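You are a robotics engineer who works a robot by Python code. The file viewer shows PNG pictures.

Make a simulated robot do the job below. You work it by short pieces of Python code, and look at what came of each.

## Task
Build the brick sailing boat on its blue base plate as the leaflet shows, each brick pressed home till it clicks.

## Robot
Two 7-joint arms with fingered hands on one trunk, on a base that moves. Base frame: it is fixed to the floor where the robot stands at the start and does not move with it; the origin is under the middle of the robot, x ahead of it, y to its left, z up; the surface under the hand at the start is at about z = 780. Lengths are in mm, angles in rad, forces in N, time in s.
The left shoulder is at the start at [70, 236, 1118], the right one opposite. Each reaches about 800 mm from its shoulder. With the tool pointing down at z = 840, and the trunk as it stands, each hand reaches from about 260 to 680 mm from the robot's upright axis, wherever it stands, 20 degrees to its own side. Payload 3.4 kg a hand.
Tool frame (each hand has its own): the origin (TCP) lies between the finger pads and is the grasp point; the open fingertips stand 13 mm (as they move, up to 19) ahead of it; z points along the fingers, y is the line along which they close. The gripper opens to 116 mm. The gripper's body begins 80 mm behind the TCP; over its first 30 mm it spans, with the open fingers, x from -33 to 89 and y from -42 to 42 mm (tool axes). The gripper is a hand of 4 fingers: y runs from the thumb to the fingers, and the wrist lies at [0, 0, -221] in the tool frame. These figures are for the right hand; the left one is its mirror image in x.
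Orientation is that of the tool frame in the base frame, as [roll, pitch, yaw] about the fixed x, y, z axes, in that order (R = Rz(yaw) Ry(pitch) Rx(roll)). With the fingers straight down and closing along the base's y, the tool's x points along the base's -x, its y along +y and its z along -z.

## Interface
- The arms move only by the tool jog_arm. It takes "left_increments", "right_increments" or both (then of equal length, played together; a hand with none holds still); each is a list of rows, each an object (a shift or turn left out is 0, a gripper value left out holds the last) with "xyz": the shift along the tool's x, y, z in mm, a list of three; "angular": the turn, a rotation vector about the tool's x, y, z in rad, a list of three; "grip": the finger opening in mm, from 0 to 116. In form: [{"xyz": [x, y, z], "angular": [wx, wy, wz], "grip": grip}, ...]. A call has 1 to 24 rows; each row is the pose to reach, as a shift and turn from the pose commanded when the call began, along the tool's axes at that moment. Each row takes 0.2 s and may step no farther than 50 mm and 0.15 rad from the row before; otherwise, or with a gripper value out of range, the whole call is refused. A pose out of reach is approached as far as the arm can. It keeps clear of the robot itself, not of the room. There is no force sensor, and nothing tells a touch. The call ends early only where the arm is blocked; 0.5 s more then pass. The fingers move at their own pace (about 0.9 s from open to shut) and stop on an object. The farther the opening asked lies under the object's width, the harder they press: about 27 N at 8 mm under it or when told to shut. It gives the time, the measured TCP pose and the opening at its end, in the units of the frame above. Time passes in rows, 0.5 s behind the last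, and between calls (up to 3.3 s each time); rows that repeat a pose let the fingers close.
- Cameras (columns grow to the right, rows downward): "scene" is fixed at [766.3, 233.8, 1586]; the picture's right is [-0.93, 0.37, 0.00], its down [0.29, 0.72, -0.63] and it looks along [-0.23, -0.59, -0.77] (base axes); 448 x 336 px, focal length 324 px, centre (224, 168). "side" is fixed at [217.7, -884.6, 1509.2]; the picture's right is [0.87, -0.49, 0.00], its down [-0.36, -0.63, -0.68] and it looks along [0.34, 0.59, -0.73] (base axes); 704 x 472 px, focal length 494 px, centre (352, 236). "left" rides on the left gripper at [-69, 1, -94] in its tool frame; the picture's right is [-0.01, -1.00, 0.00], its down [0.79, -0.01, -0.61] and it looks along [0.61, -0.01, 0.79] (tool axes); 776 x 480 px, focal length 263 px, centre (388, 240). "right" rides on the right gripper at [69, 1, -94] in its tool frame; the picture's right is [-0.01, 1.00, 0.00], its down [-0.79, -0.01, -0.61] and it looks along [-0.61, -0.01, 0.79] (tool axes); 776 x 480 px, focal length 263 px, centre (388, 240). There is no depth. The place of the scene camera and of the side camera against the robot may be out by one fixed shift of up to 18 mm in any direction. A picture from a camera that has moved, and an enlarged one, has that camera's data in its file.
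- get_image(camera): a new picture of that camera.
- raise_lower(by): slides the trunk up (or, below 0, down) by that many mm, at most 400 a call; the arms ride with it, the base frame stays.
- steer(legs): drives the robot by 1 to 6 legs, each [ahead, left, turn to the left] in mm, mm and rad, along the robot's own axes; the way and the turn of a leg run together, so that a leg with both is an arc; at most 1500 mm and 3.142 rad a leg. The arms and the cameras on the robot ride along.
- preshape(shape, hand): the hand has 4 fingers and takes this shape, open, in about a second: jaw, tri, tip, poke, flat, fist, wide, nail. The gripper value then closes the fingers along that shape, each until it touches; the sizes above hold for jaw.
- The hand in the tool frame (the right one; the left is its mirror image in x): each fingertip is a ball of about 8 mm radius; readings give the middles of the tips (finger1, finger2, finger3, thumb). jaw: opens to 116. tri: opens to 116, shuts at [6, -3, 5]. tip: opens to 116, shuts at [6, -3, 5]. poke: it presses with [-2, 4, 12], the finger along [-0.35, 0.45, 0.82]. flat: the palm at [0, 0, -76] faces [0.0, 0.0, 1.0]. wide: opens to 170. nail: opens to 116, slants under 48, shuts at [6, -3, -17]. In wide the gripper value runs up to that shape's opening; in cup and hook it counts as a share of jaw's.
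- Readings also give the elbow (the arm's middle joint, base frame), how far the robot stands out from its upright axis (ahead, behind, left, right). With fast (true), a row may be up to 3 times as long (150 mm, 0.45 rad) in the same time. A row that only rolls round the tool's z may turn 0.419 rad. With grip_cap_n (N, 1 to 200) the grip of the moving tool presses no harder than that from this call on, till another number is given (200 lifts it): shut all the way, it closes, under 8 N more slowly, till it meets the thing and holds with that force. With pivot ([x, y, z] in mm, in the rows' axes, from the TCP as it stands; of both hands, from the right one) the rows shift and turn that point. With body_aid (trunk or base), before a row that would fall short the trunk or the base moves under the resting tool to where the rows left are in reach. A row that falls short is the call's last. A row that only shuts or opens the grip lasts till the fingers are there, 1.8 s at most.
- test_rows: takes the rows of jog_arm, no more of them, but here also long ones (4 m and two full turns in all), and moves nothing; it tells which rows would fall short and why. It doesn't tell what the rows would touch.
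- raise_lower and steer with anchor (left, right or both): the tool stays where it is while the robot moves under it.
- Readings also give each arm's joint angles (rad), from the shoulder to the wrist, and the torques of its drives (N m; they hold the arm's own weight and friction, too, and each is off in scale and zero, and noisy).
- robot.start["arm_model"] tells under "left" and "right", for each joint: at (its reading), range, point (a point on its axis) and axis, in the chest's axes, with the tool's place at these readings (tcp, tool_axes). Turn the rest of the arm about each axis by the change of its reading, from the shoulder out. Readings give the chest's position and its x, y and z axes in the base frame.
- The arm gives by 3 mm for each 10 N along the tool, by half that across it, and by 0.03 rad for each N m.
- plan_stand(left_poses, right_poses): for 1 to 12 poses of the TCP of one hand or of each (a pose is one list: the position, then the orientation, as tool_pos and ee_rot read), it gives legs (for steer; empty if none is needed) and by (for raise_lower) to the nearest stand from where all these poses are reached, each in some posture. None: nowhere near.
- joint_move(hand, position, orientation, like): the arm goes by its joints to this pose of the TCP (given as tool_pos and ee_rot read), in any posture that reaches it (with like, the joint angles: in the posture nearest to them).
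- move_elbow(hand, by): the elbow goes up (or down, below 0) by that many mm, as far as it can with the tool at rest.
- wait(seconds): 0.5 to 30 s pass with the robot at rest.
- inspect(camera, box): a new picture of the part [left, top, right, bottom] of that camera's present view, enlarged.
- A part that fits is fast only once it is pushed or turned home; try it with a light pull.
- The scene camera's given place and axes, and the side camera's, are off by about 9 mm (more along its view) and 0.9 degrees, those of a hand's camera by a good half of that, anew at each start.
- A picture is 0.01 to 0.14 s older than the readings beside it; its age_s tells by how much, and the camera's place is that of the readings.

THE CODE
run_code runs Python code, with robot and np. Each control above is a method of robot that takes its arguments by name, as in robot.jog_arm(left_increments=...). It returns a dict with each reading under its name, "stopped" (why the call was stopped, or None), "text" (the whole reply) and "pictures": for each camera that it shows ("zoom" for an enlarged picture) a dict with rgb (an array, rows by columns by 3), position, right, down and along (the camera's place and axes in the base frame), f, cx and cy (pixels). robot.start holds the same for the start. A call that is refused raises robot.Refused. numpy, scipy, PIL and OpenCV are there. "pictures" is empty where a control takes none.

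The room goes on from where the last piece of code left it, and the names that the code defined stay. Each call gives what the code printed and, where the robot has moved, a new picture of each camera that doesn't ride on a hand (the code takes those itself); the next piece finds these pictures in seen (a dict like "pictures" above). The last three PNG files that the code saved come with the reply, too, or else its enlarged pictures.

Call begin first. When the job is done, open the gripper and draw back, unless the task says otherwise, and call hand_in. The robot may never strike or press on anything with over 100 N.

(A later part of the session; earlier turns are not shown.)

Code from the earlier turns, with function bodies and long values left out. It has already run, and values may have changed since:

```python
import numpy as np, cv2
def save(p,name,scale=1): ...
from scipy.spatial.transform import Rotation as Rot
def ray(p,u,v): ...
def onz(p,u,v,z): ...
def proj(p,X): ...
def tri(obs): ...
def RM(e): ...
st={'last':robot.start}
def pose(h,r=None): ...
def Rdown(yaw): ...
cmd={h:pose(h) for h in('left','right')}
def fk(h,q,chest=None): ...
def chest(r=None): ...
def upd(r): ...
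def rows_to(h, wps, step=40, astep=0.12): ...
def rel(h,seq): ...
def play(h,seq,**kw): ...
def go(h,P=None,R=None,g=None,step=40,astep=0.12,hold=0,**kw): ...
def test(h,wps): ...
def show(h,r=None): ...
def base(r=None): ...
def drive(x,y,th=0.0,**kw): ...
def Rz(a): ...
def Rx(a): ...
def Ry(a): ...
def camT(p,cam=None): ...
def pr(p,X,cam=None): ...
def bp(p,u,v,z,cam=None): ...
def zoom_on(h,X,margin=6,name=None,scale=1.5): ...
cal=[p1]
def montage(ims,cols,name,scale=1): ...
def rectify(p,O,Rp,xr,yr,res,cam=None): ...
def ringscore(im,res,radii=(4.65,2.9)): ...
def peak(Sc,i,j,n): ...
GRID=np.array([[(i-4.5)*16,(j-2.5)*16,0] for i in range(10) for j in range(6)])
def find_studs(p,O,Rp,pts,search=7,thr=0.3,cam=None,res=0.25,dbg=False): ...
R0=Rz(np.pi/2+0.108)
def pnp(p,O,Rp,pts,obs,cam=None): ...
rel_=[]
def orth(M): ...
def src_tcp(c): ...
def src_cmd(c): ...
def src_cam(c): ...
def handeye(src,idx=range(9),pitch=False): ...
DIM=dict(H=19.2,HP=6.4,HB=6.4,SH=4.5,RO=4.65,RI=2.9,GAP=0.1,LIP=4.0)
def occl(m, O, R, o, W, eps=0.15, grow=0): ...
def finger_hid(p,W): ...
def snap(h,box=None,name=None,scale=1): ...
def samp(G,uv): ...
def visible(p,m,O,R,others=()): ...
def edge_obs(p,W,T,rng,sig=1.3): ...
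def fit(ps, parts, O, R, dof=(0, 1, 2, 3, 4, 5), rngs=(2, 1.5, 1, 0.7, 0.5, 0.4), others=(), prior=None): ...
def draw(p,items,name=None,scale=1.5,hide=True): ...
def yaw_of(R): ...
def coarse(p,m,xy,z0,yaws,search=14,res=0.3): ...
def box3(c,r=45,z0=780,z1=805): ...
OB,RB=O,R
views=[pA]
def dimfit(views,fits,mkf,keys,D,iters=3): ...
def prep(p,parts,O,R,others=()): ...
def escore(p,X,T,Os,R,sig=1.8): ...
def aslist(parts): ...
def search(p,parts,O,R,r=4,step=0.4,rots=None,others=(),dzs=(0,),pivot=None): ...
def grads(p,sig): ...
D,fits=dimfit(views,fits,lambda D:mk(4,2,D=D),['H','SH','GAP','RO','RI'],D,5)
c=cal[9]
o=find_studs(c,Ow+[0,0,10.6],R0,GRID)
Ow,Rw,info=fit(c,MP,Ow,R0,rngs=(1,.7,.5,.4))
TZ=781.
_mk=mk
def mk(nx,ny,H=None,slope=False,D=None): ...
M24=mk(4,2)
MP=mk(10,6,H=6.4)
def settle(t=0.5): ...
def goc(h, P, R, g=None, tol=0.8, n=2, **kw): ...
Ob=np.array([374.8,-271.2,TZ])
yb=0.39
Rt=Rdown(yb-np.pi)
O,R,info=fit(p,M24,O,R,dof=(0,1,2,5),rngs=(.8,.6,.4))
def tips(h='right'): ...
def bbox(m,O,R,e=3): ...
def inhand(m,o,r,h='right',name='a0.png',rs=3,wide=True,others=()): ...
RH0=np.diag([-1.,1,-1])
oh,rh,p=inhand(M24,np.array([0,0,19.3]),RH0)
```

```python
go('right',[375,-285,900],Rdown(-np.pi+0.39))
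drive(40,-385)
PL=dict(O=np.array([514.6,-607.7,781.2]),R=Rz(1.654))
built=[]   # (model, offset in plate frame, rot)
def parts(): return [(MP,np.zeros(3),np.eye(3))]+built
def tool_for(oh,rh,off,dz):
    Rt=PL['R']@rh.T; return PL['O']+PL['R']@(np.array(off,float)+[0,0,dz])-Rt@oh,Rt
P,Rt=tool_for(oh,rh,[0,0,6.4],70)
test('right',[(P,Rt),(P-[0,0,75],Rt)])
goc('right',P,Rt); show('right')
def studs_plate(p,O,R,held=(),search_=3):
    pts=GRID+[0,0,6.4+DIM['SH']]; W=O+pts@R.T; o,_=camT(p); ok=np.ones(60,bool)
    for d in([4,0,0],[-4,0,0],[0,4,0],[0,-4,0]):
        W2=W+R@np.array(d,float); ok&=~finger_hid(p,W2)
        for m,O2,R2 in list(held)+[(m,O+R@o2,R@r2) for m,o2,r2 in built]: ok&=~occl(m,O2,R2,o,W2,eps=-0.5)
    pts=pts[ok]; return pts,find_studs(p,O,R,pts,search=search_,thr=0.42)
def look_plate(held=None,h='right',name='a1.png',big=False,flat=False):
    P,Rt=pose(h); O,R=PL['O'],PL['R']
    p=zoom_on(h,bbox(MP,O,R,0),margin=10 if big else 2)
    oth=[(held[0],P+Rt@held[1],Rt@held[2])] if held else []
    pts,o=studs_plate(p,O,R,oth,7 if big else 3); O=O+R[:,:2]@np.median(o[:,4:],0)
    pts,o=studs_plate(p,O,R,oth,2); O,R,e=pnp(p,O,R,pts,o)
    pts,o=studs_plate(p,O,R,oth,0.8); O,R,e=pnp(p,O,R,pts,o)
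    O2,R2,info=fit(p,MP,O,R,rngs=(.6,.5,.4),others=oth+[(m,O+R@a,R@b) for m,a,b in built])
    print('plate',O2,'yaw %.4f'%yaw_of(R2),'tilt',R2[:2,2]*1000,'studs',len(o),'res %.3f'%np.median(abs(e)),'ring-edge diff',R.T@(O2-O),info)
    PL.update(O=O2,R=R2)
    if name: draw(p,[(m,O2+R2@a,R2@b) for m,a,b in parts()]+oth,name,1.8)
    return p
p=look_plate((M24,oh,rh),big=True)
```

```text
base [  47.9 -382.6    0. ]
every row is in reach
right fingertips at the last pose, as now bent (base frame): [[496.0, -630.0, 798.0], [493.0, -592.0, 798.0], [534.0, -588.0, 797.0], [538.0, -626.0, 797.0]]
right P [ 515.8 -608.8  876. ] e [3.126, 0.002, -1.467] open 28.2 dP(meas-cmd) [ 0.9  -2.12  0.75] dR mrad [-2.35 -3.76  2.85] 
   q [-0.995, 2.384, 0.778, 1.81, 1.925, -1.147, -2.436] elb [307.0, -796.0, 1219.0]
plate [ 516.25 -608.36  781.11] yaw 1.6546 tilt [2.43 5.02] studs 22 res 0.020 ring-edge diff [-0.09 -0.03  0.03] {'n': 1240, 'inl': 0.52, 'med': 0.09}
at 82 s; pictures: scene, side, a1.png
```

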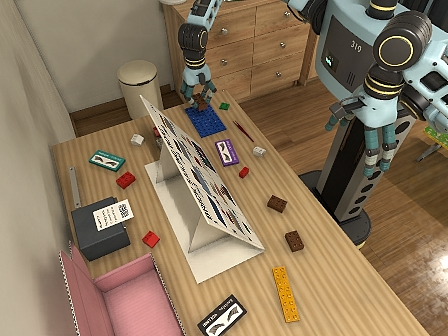

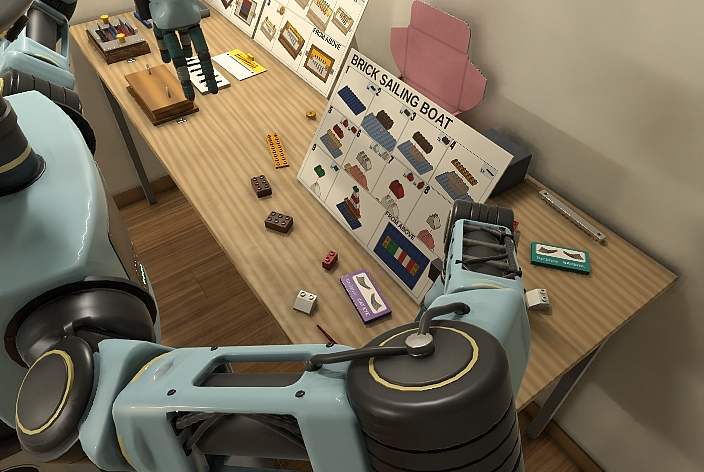

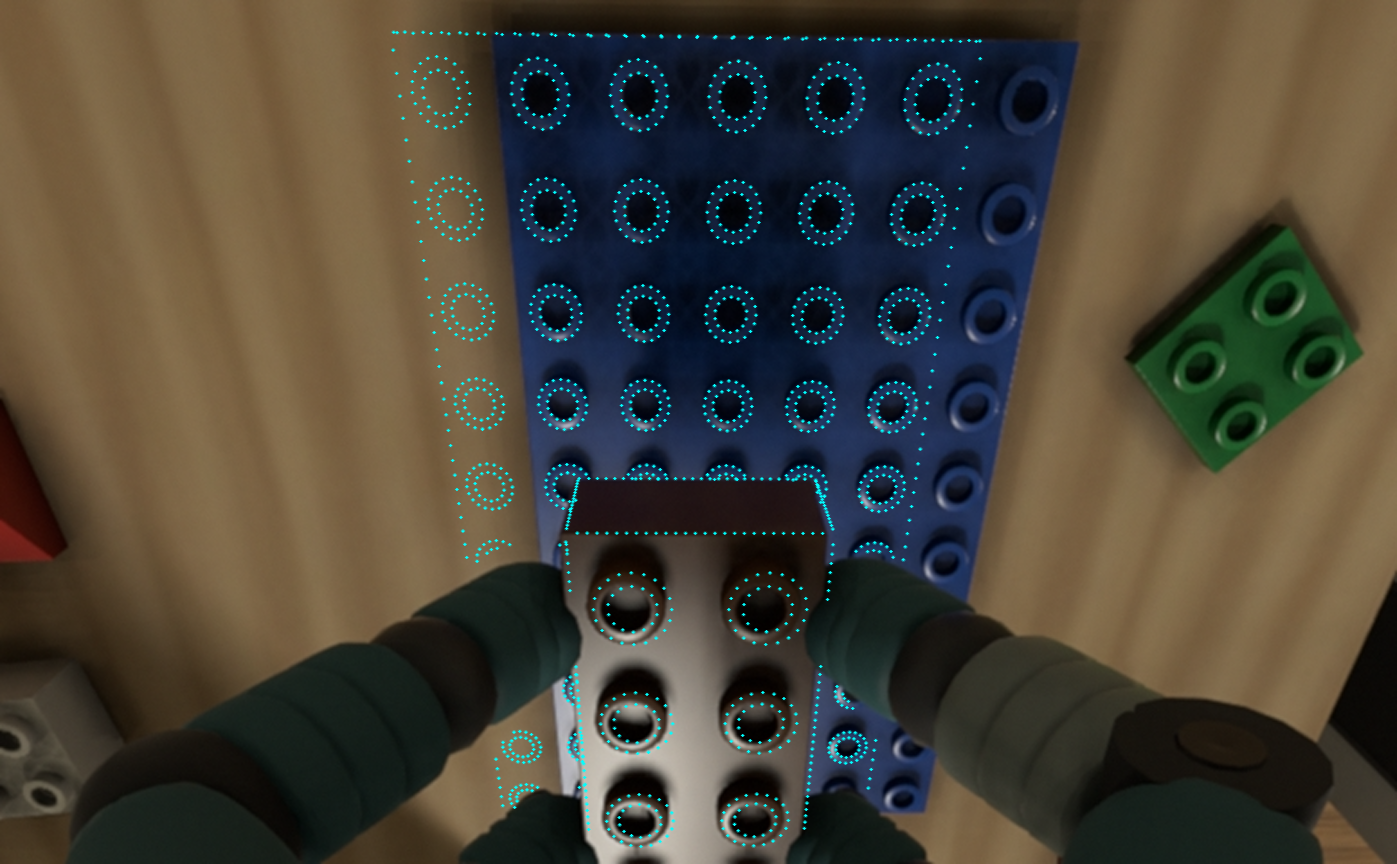

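```python
def blue_check(p,O,R,oth):
    a=cv2.GaussianBlur(p['rgb'].astype(np.float32),(0,0),2); blue=(a[...,2]>a[...,0]*1.08)&(a[...,2]>a[...,1]*1.05)
    o,_=camT(p); G=np.array([[(i-4.5)*16+3,(j-2.5)*16+5,6.4] for i in range(-2,12) for j in range(-2,8)]); W=O+G@R.T
    ok=~finger_hid(p,W)
    for m,O2,R2 in oth: ok&=~occl(m,O2,R2,o,W,eps=-1)
    uv=pr(p,W).astype(int); ok&=(uv[:,0]>=0)&(uv[:,0]<776)&(uv[:,1]>=0)&(uv[:,1]<480)
    b=blue[uv[:,1].clip(0,479),uv[:,0].clip(0,775)]; res={}
    for i in(-1,0,1):
        for j in(-1,0,1):
            ins=(abs(G[:,0]-16*i)<80)&(abs(G[:,1]-16*j)<48); res[(i,j)]=int((ok&(ins!=b)).sum())
    return res
_lp=look_plate
def look_plate(held=None,h='right',name='a1.png',big=False):
    p=_lp(held,h,name,big); P,Rt=pose(h)
    oth=([(held[0],P+Rt@held[1],Rt@held[2])] if held else [])+[(m,PL['O']+PL['R']@a,PL['R']@b) for m,a,b in built]
    res=blue_check(p,PL['O'],PL['R'],oth); k=min(res,key=lambda k:(res[k],k!=(0,0)))
    if k!=(0,0): print('!!! PLATE GRID OFF',k,res)
    return p
PL['O']=PL['O']+PL['R']@[0,16,0]
P,Rt=tool_for(oh,rh,[0,0,6.4],14)
goc('right',P+[0,0,20],Rt); goc('right',P,Rt)
oh,rh,_=inhand(M24,oh,rh,name=None)
p=look_plate((M24,oh,rh),big=True)
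def relerr(oh,rh,off,h='right'):
    P,Rt=pose(h); O=P+Rt@oh; R=Rt@rh
    e=PL['R'].T@(O-PL['O'])-np.array(off,float); a=Rot.from_matrix(PL['R'].T@R).as_rotvec()
    print('  REL pos',e,'rot mrad',a*1000); return e,a
e,a=relerr(oh,rh,[0,0,6.4])
```

```text
in hand [ 0.14 -0.13 17.94] tilt/yaw mrad [  5.57   2.75 -13.15] {'n': 443, 'inl': 0.75, 'med': 0.071}
plate [ 501.27 -609.13  780.95] yaw 1.6543 tilt [2.01 1.01] studs 25 res 0.042 ring-edge diff [-0.04  0.01 -0.09] {'n': 1155, 'inl': 0.65, 'med': 0.084}
  REL pos [-0.66  0.84 15.01] rot mrad [21.06  1.25  6.19]
at 85 s; pictures: scene, side, a1.png
```

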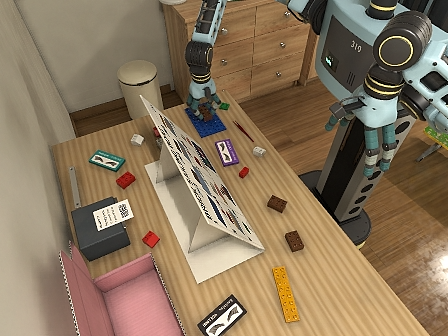

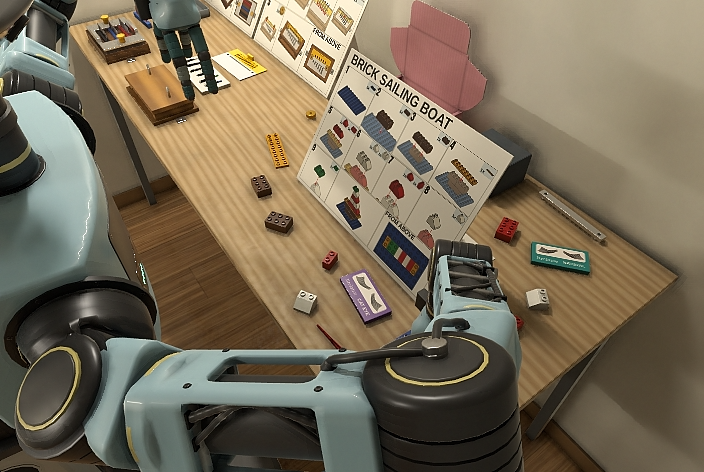

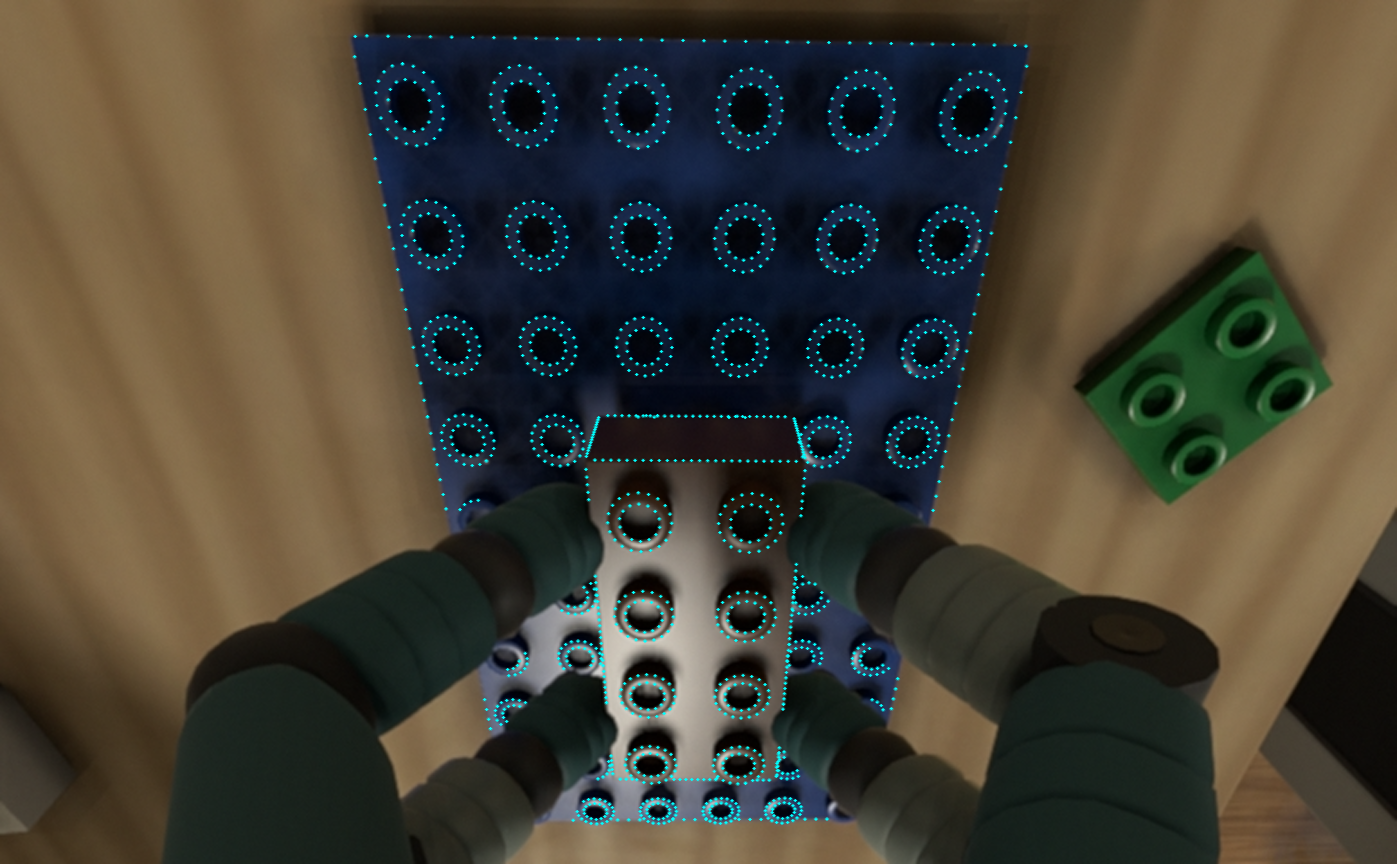

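```python
H_=dict(m=M24,o=oh,r=rh,off=np.array([0,0,6.4]))
def measure(name=None,name2=None,wide=False,h='right'):
    P,Rt=pose(h); oth=[(m,PL['O']+PL['R']@a,PL['R']@b) for m,a,b in built]
    H_['o'],H_['r'],_=inhand(H_['m'],H_['o'],H_['r'],h=h,name=name2,wide=wide)
    look_plate((H_['m'],H_['o'],H_['r']),h=h,name=name)
    return relerr(H_['o'],H_['r'],H_['off'],h)
def correct(e,a,dz,h='right',gain=1.0,rotw=(1,1,1),step=8):
    P,Rt=pose(h); Ob=cmd[h][0]+cmd[h][1]@H_['o']
    dR=Rot.from_rotvec(-PL['R']@(a*np.array(rotw))*gain).as_matrix(); R2=dR@cmd[h][1]
    d=-np.array([e[0]*gain,e[1]*gain,e[2]-dz]); P2=Ob+PL['R']@d-R2@H_['o']
    return go(h,P2,R2,step=step,hold=2)
correct(e,a,8); e,a=measure()
for i in range(3):
    if np.hypot(*e[:2])<0.25 and abs(a).max()<0.008: break
    correct(e,a,7); e,a=measure()
show('right'); e,a=measure('a1.png','a0.png')
```

```text
in hand [ 0.23 -0.18 17.84] tilt/yaw mrad [  4.46   4.44 -12.31] {'n': 445, 'inl': 0.73, 'med': 0.073}
plate [ 500.81 -608.53  780.62] yaw 1.6532 tilt [2.9  1.72] studs 24 res 0.045 ring-edge diff [-0.03 -0.02 -0.09] {'n': 1183, 'inl': 0.62, 'med': 0.09}
  REL pos [ 0.87 -0.21  7.74] rot mrad [ 2.    2.99 -1.92]
in hand [ 0.26 -0.21 17.81] tilt/yaw mrad [  3.21   4.84 -13.02] {'n': 445, 'inl': 0.73, 'med': 0.075}
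plate [ 501.27 -608.12  780.88] yaw 1.6530 tilt [ 1.24 -0.12] studs 24 res 0.045 ring-edge diff [-0.03 -0.04 -0.14] {'n': 1183, 'inl': 0.63, 'med': 0.086}
  REL pos [-0.23  0.75  7.31] rot mrad [ 0.4   3.06 -2.41]
in hand [ 0.27 -0.19 17.79] tilt/yaw mrad [  3.85   4.94 -12.41] {'n': 445, 'inl': 0.75, 'med': 0.068}
plate [ 501.08 -609.28  780.94] yaw 1.6535 tilt [2.54 1.31] studs 25 res 0.044 ring-edge diff [-0.01 -0.03 -0.1 ] {'n': 1141, 'inl': 0.65, 'med': 0.082}
  REL pos [ 0.3  -0.66  6.77] rot mrad [-1.3  -4.15  6.64]
in hand [ 0.26 -0.19 17.81] tilt/yaw mrad [  3.67   4.68 -12.46] {'n': 445, 'inl': 0.73, 'med': 0.073}
plate [ 501.15 -609.22  780.85] yaw 1.6520 tilt [ 0.84 -0.07] studs 25 res 0.040 ring-edge diff [-0.01 -0.04 -0.1 ] {'n': 1171, 'inl': 0.64, 'med': 0.085}
  REL pos [ 0.13 -0.21  7.24] rot mrad [-0.68 -4.2  -1.91]
right P [ 501.1 -609.   812.3] e [-3.138, 0.009, -1.479] open 28.2 dP(meas-cmd) [ 1.93 -1.74 -0.65] dR mrad [ 6.52 -2.81 -1.26] 
   q [-1.096, 2.389, 0.707, 1.861, 1.798, -0.981, -2.344] elb [316.4, -792.4, 1195.1]
in hand [ 0.26 -0.19 17.81] tilt/yaw mrad [  4.06   4.85 -12.36] {'n': 445, 'inl': 0.73, 'med': 0.072}
plate [ 501.15 -609.23  780.86] yaw 1.6521 tilt [0.8  0.07] studs 25 res 0.039 ring-edge diff [-0.02 -0.03 -0.1 ] {'n': 1171, 'inl': 0.63, 'med': 0.084}
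  REL pos [ 0.14 -0.21  7.23] rot mrad [-0.26 -4.18 -1.88]
at 88 s; pictures: scene, side, a0.png, a1.png
```

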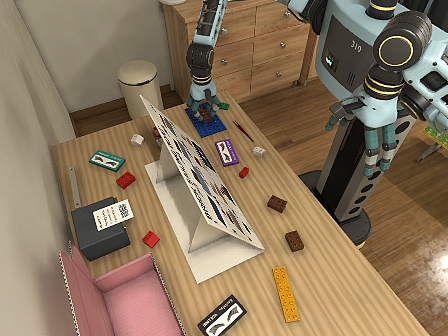

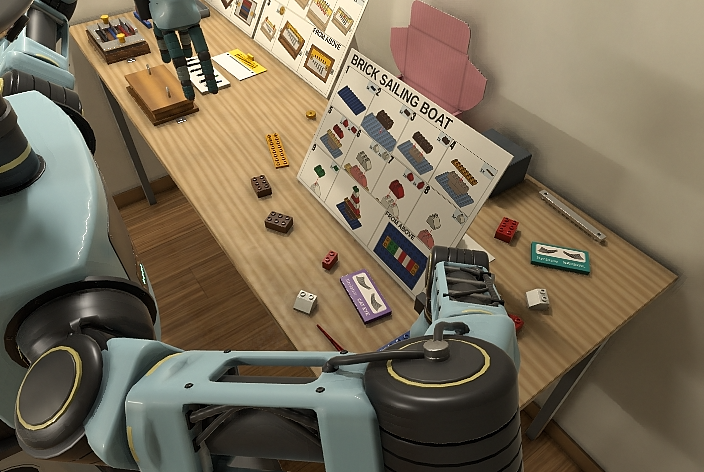

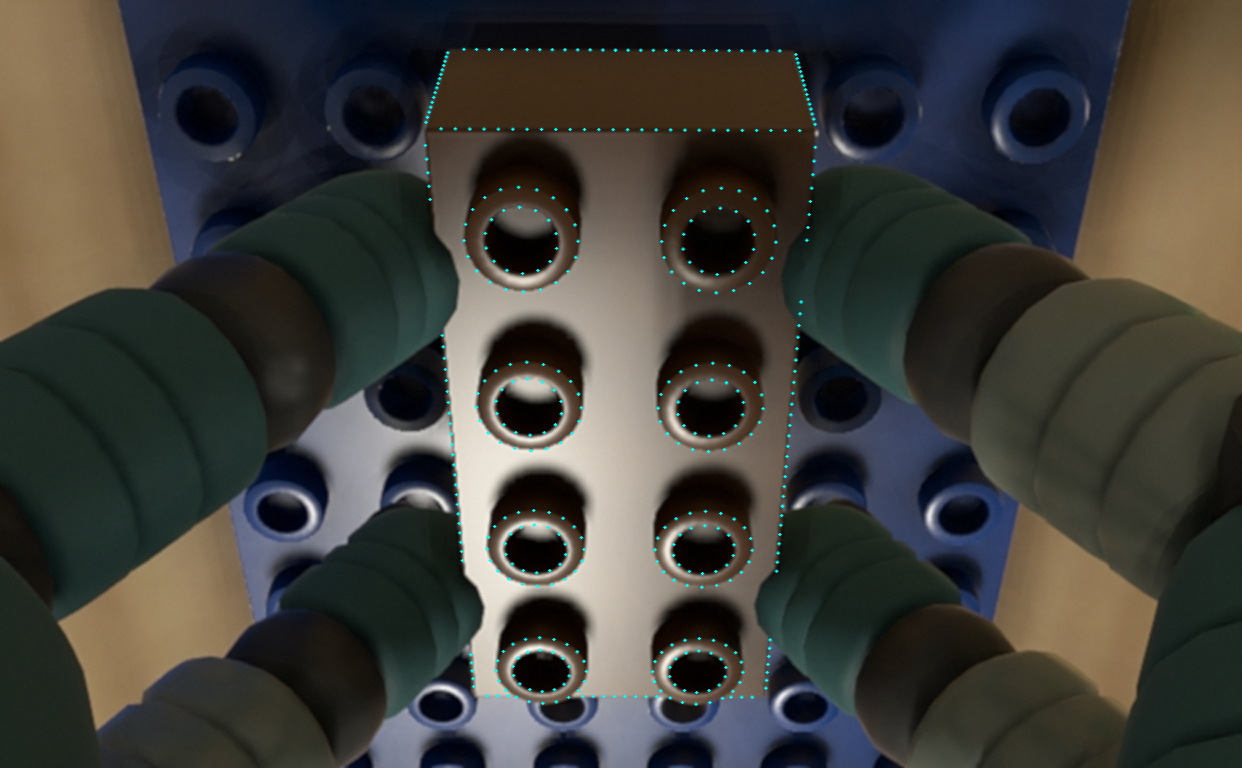

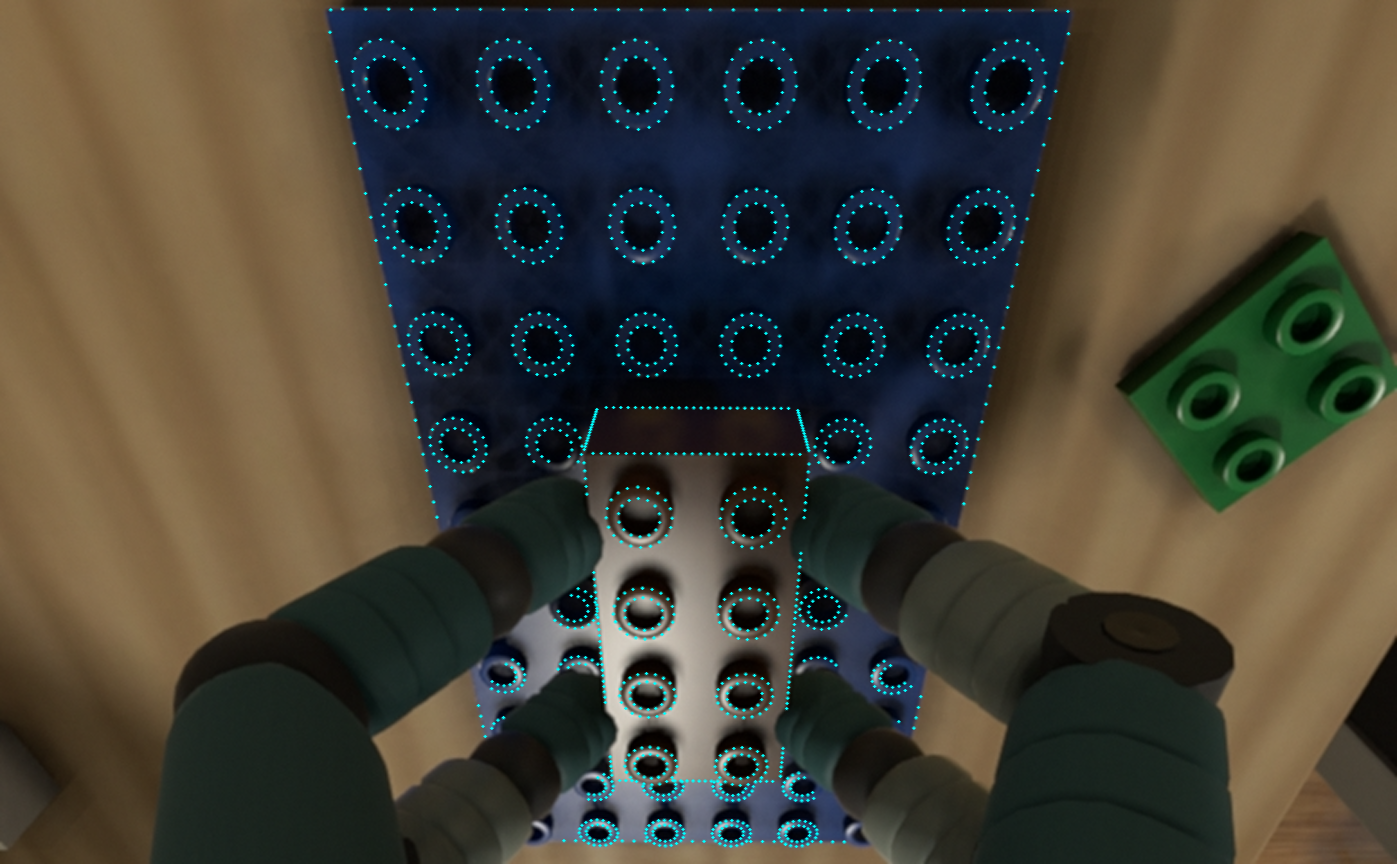

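```python
import io,contextlib
def qmeasure(name=None,name2=None,**k):
    b=io.StringIO()
    with contextlib.redirect_stdout(b): e,a=measure(name,name2,**k)
    t=b.getvalue()
    if '!!!' in t: print(t)
    r=st['last']; P,_=pose('right')
    print('rel',e,'rot',np.round(a*1000),'| hand',H_['o'],np.round(1000*Rot.from_matrix(RH0.T@H_['r']).as_rotvec()),'| lag z %.1f'%(P[2]-cmd['right'][0][2]),'| plate',PL['O'],'| tq',r['right_joint torques'][:4])
    return e,a
def down(d,h='right',dxy=(0,0)): return go(h,cmd[h][0]+PL['R']@np.array([dxy[0],dxy[1],0])+[0,0,-d],step=1.5,hold=1)
for d in(2,1.5,1.5,1.5,1.5):
    down(d); e,a=qmeasure()
e,a=qmeasure('a1.png','a0.png'); tips()
```

```text
rel [0.28 1.08 6.73] rot [-1. -3. -2.] | hand [ 0.28 -0.19 17.79] [  4.   5. -13.] | lag z 1.3 | plate [ 501.35 -609.19  781.27] | tq [10.95, 2.07, 5.67, -2.11]
rel [0.05 1.51 5.41] rot [-1. -4. -2.] | hand [ 0.3  -0.23 17.75] [  2.   5. -13.] | lag z 1.0 | plate [ 500.42 -608.74  780.84] | tq [10.17, 2.9, 5.69, -2.56]
rel [-0.29  1.34  4.31] rot [-4.  3. -2.] | hand [ 0.32 -0.24 17.69] [  0.  10. -12.] | lag z 1.6 | plate [ 501.43 -608.48  781.09] | tq [9.59, 2.73, 5.34, -2.66]
rel [-0.43  1.11  4.33] rot [-5.  2. -3.] | hand [ 0.38 -0.22 17.44] [  1.  10. -12.] | lag z 2.9 | plate [ 501.41 -608.32  781.13] | tq [8.33, 3.11, 5.04, -2.41]
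rel [-0.35  0.98  4.34] rot [-6.  1. -3.] | hand [ 0.43 -0.2  17.24] [  1.   9. -13.] | lag z 4.2 | plate [ 501.36 -608.36  781.12] | tq [6.72, 3.23, 4.04, -2.11]
rel [-0.35  0.99  4.33] rot [-6.  2. -3.] | hand [ 0.43 -0.2  17.24] [  0.   9. -13.] | lag z 4.2 | plate [ 501.37 -608.36  781.13] | tq [6.72, 3.23, 4.04, -2.11]
   tips [[19.1, 21.8, 4.5], [-18.7, 21.0, 4.7], [-18.5, -20.7, 3.9], [19.8, -20.3, 4.3]] open 28.1
at 91 s; pictures: scene, side, a0.png, a1.png
```

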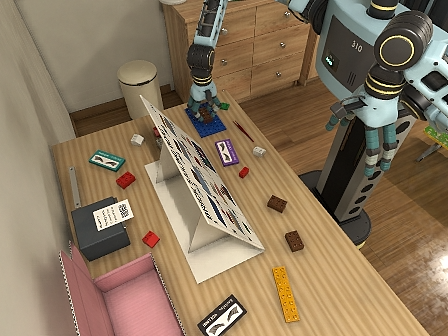

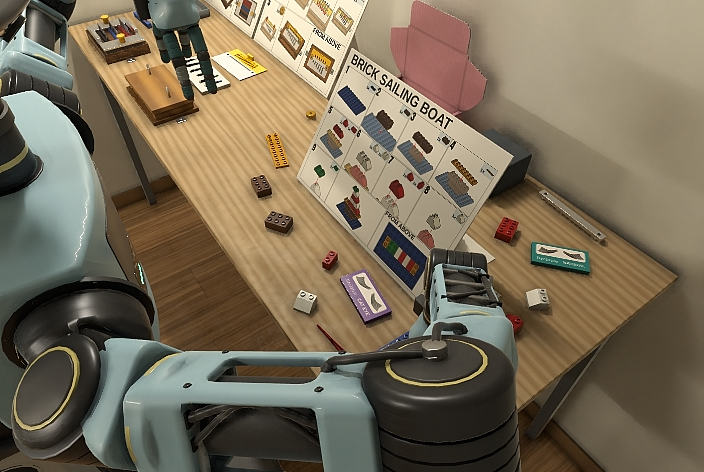

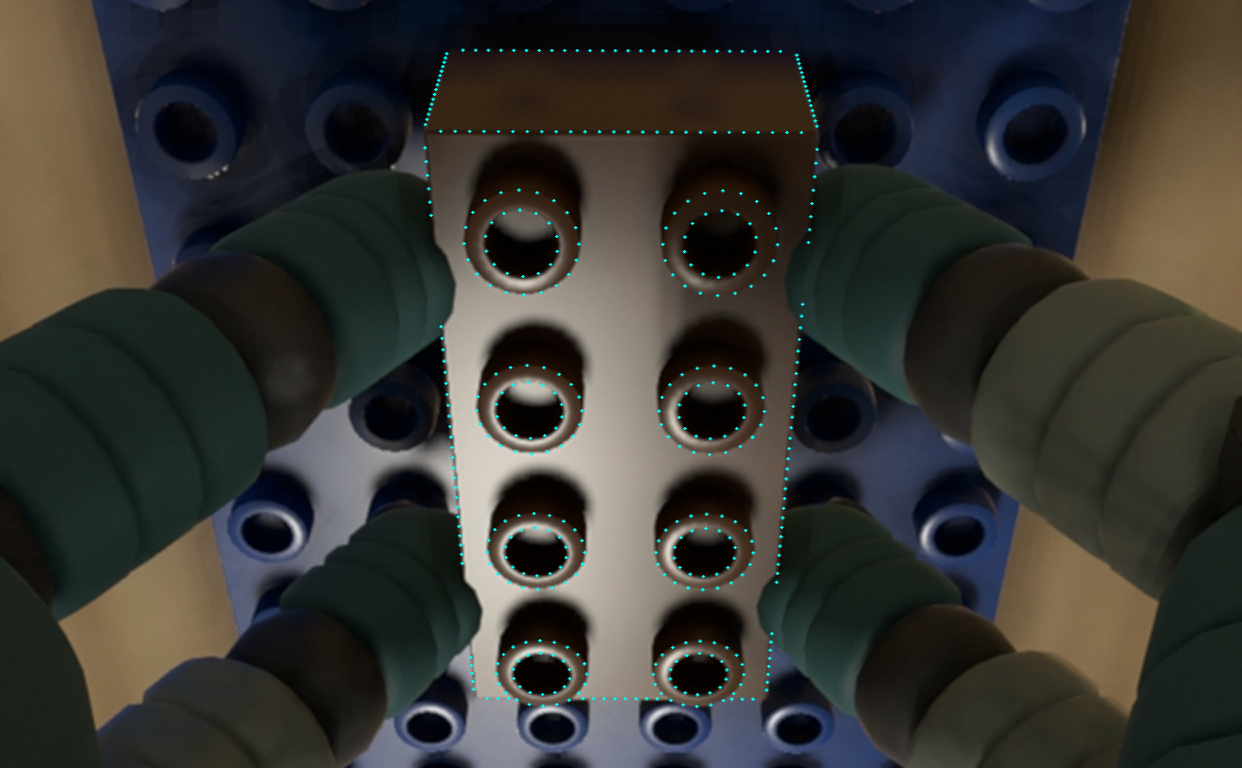

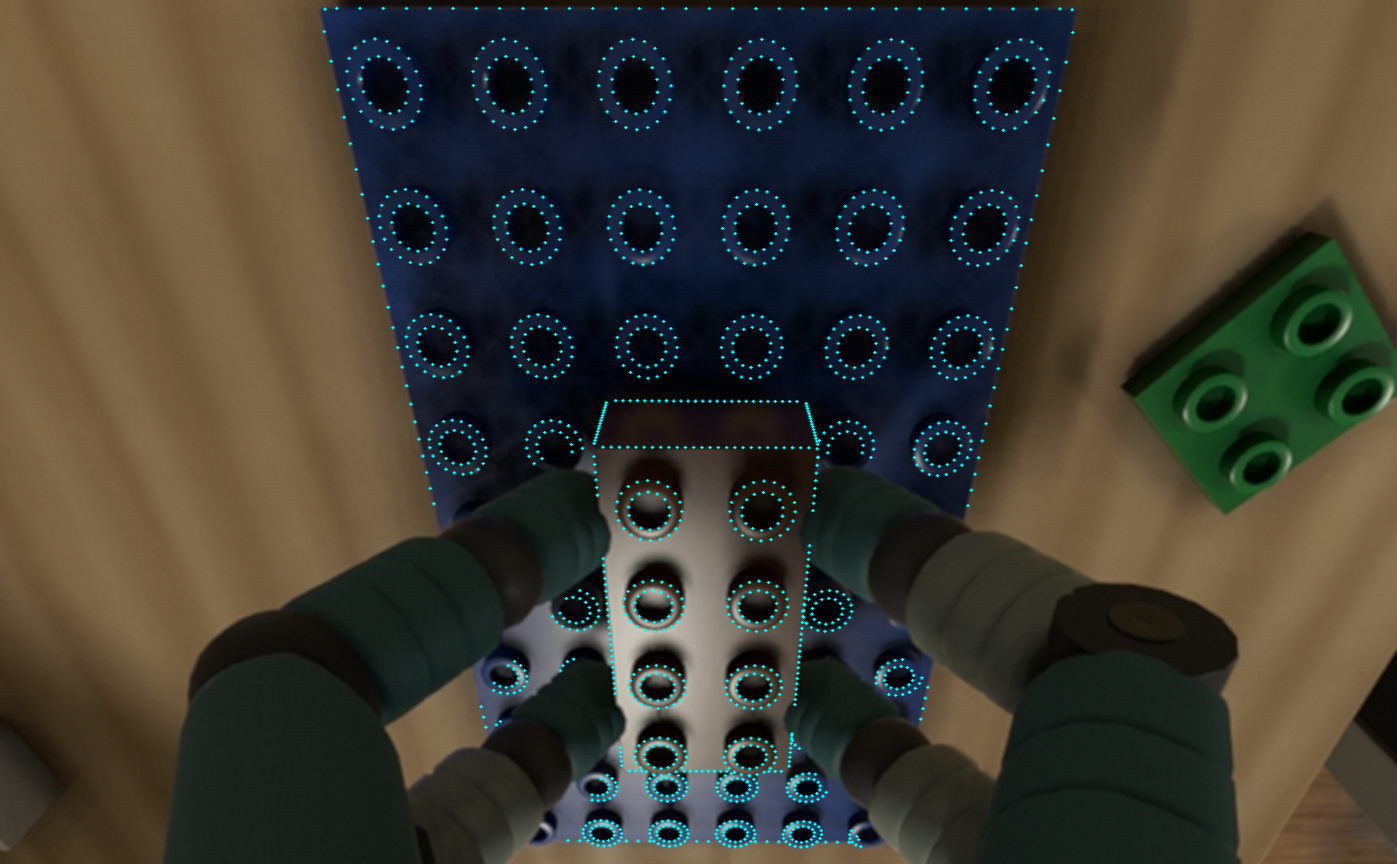

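```python
down(-2.2); e,a=qmeasure()
for i in range(3):
    down(0.3,dxy=(-e[0]*0.8,-e[1]*0.9)); e,a=qmeasure()
    if e[2]<3.6: break
```

```text
rel [-0.17  0.01  3.43] rot [6. 1. 1.] | hand [ 0.32 -0.05 17.54] [  9.   8. -11.] | lag z 1.8 | plate [ 499.89 -609.12  781.53] | tq [9.26, 2.1, 4.88, -2.25]
rel [-0.14  0.01  3.44] rot [4. 1. 1.] | hand [ 0.29 -0.15 17.57] [  8.   9. -11.] | lag z 2.1 | plate [ 499.92 -609.12  781.5 ] | tq [9.27, 2.04, 4.36, -1.69]
at 92 s; pictures: scene, side, 152_zoom.png, 154_zoom.png, 155_zoom.png
```

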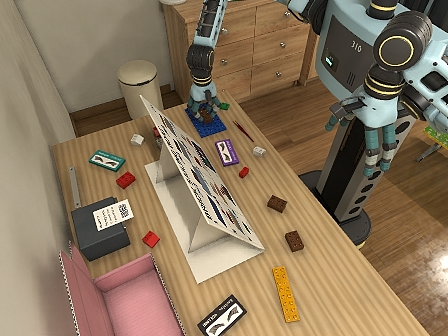

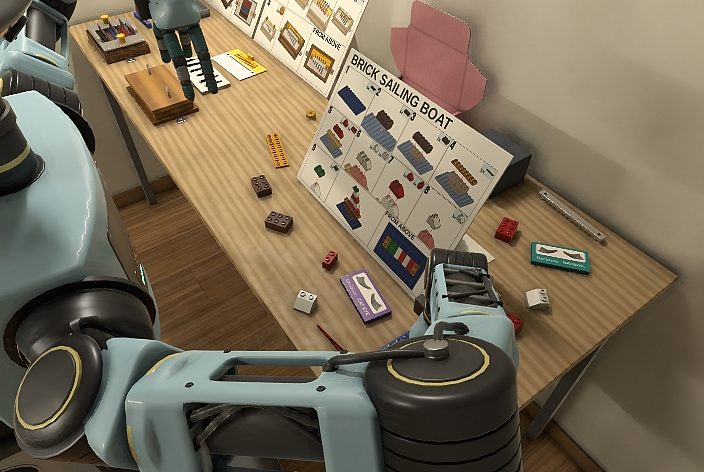

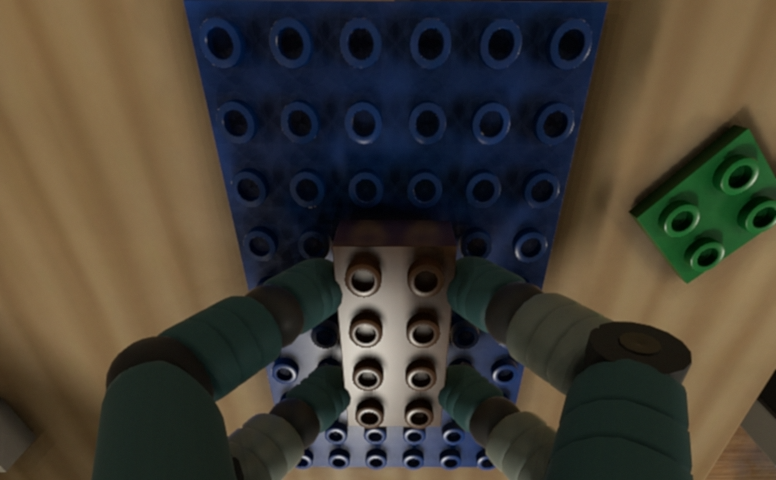

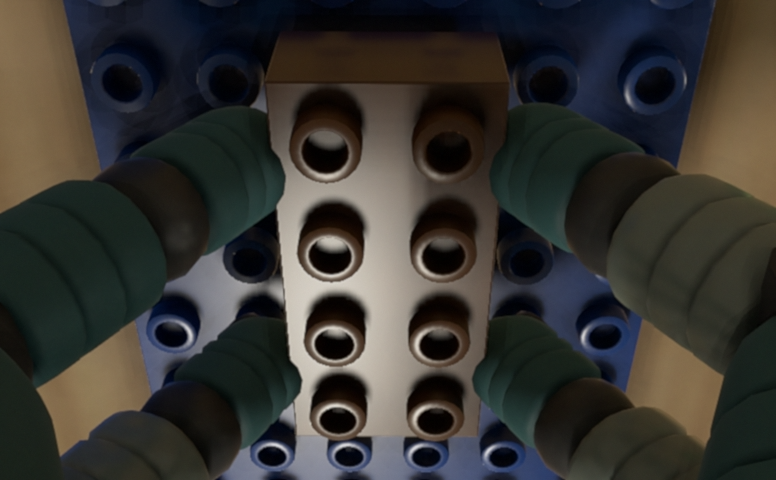

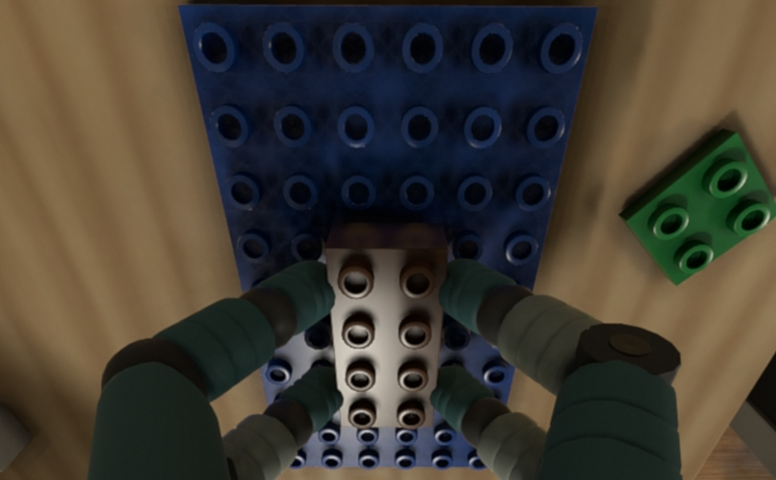

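```python
for i in range(6):
    down(2); e,a=qmeasure()
    if e[2]<0.5 or H_['o'][2]<14: break
e,a=qmeasure('a1.png','a0.png'); tips()
```

```text
rel [-0.12  0.05  3.35] rot [2. 0. 2.] | hand [ 0.29 -0.17 17.41] [  8.   8. -11.] | lag z 3.9 | plate [ 499.93 -609.13  781.53] | tq [6.89, 2.98, 3.56, -1.51]
rel [-0.12  0.08  3.26] rot [-0.  2.  2.] | hand [ 0.35 -0.19 17.2 ] [  8.  10. -11.] | lag z 5.1 | plate [ 500.97 -608.03  781.04] | tq [4.99, 3.2, 2.59, -0.78]
rel [-0.07  0.04  3.06] rot [-0.  5.  1.] | hand [ 0.46 -0.23 17.08] [  8.  12. -10.] | lag z 6.9 | plate [ 500.94 -608.07  781.16] | tq [4.27, 2.82, 1.82, 0.8]
rel [-0.12 -0.01  2.95] rot [-8.  5.  0.] | hand [ 0.5  -0.12 16.69] [  2.  13. -12.] | lag z 8.3 | plate [ 500.77 -607.69  781.06] | tq [2.62, 3.06, 1.1, -0.07]
rel [-0.05  0.01  0.51] rot [-7.  6.  0.] | hand [ 0.41 -0.07 16.8 ] [  1.  13. -12.] | lag z 7.6 | plate [ 500.5  -608.38  780.68] | tq [2.97, 3.4, 1.35, -0.58]
rel [0.   0.04 0.15] rot [-1. -0.  0.] | hand [ 0.35 -0.01 16.63] [  7.   8. -12.] | lag z 9.1 | plate [ 500.56 -608.39  780.72] | tq [2.05, 2.93, 0.75, 0.15]
rel [-0.01  0.01  0.15] rot [-3.  0.  0.] | hand [ 0.38 -0.03 16.62] [  6.   8. -12.] | lag z 9.1 | plate [ 500.56 -608.4   780.73] | tq [2.05, 2.93, 0.75, 0.15]
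   tips [[19.1, 21.8, 4.5], [-18.7, 21.0, 4.7], [-19.7, -20.3, 3.9], [19.8, -20.3, 4.3]] open 28.9
at 97 s; pictures: scene, side, a0.png, a1.png
```

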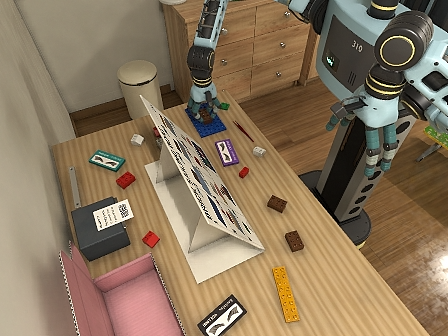

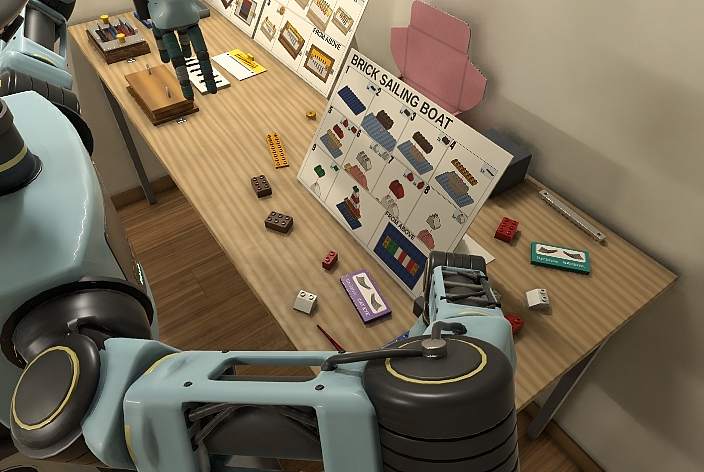

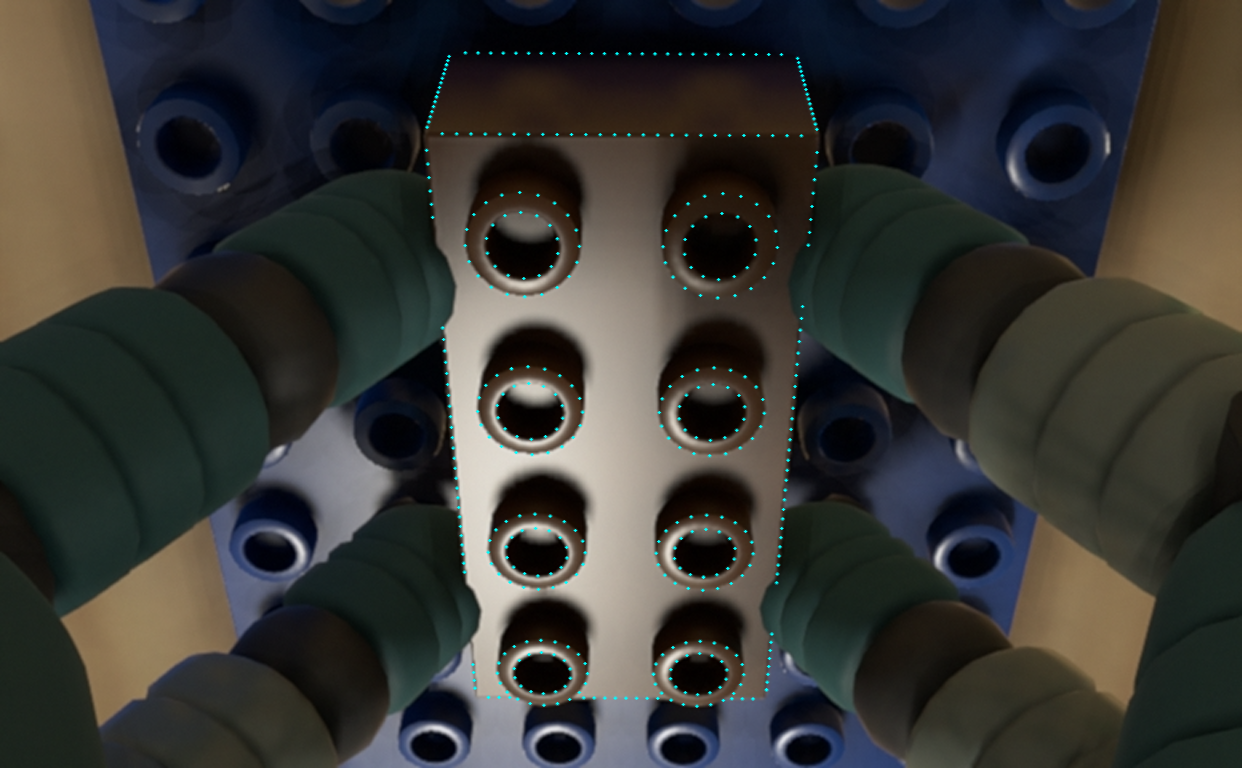

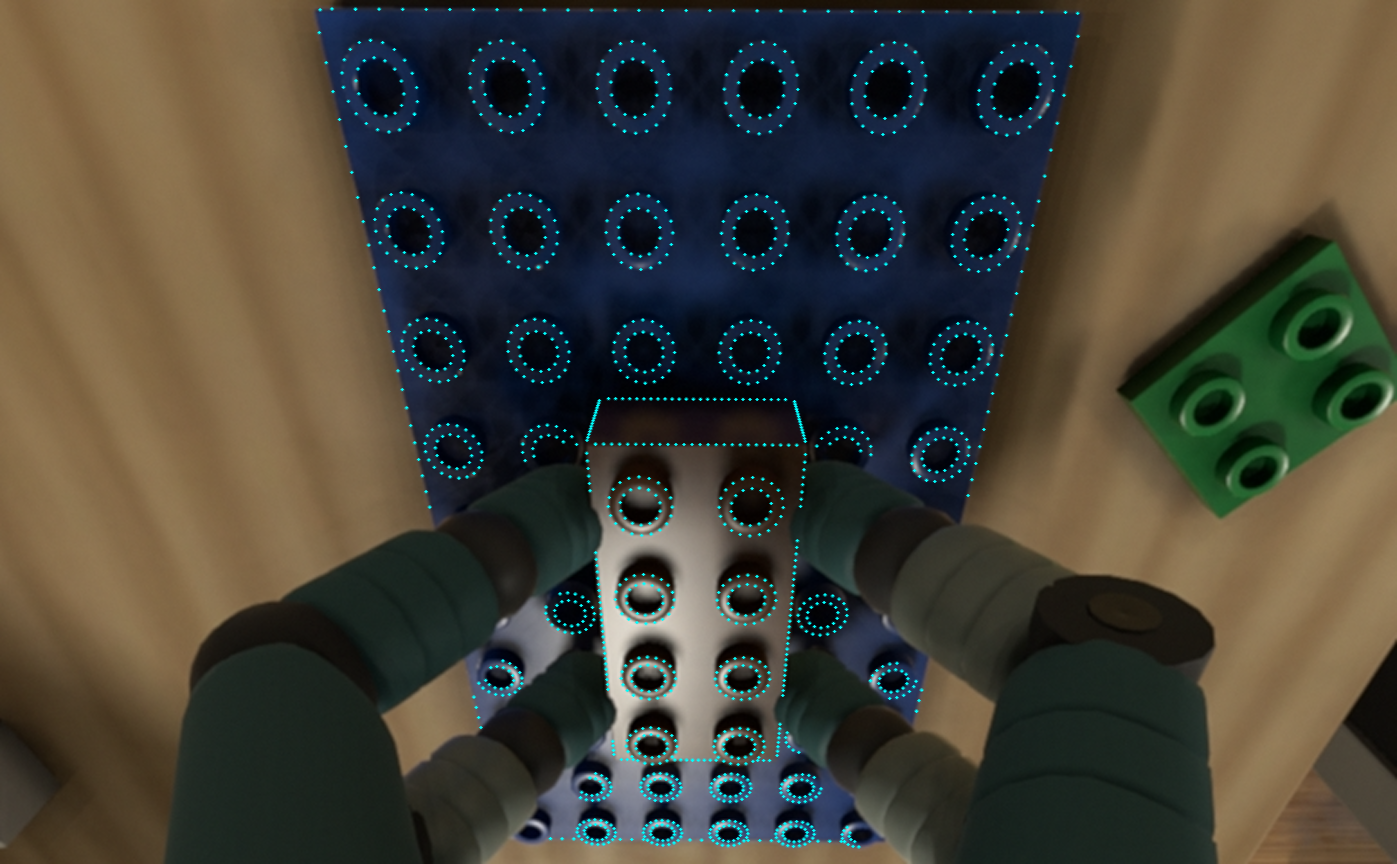

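```python
down(3); e,a=qmeasure()
lag=pose('right')[0][2]-cmd['right'][0][2]
go('right',cmd['right'][0]+[0,0,lag-1],step=4,hold=1); e,a=qmeasure()
down(-4); e,a=qmeasure()
down(3); e,a=qmeasure()
go('right',g=50,hold=1); tips()
go('right',cmd['right'][0]+[0,0,40],step=15,hold=1)
built.append((M24,np.array([0,0,6.4]),np.eye(3)))
def verify(name='a1.png',which=None,h='right'):
    p=look_plate(None,h=h,name=name); O,R=PL['O'],PL['R']
    for i in (which if which is not None else [len(built)-1]):
        m,o,r=built[i]; q=zoom_on(h,bbox(m,O+R@o,R@r),margin=3); oth=[(m2,O+R@o2,R@r2) for j,(m2,o2,r2) in enumerate(built) if j!=i]
        O2,R2,info=fit(q,m,O+R@o,R@r,rngs=(1,.7,.5,.4),others=oth)
        print('part',i,'off',R.T@(O2-O)-o,'rot',np.round(1000*Rot.from_matrix(R.T@R2@r.T).as_rotvec()),info)
verify()
```

```text
rel [0.   0.03 0.03] rot [ 2. -0.  0.] | hand [ 0.4   0.21 16.19] [ 11.   8. -12.] | lag z 12.6 | plate [ 500.58 -607.55  781.78] | tq [-0.16, 3.77, -0.19, 0.69]
rel [-0.03  0.01  0.07] rot [2. 1. 0.] | hand [ 0.29  0.08 17.04] [  5.   9. -13.] | lag z 1.8 | plate [ 500.69 -608.84  781.69] | tq [9.57, 2.04, 4.53, -1.39]
rel [ 0.02 -0.02  0.08] rot [-0. -1.  0.] | hand [ 0.22  0.06 17.25] [ -3.   7. -14.] | lag z 0.4 | plate [ 501.36 -608.72  784.07] | tq [10.3, 1.92, 5.89, -2.62]
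rel [-0.01  0.03  0.03] rot [2. 0. 1.] | hand [ 0.28  0.12 17.2 ] [  1.   9. -13.] | lag z 0.8 | plate [ 500.13 -608.66  781.57] | tq [10.11, 2.78, 6.07, -2.47]
   tips [[19.4, 33.7, 5.0], [-18.7, 33.1, 3.8], [-18.5, -32.3, 5.2], [18.5, -33.4, 5.1]] open 49.9
plate [ 499.6  -607.66  781.56] yaw 1.6503 tilt [0.92 3.45] studs 42 res 0.042 ring-edge diff [-0.05  0.01 -0.06] {'n': 1664, 'inl': 0.58, 'med': 0.092}
part 0 off [-0.09 -0.26  0.15] rot [-11.   3.  -3.] {'n': 486, 'inl': 0.7, 'med': 0.086}
at 103 s; pictures: scene, side, a1.png
```

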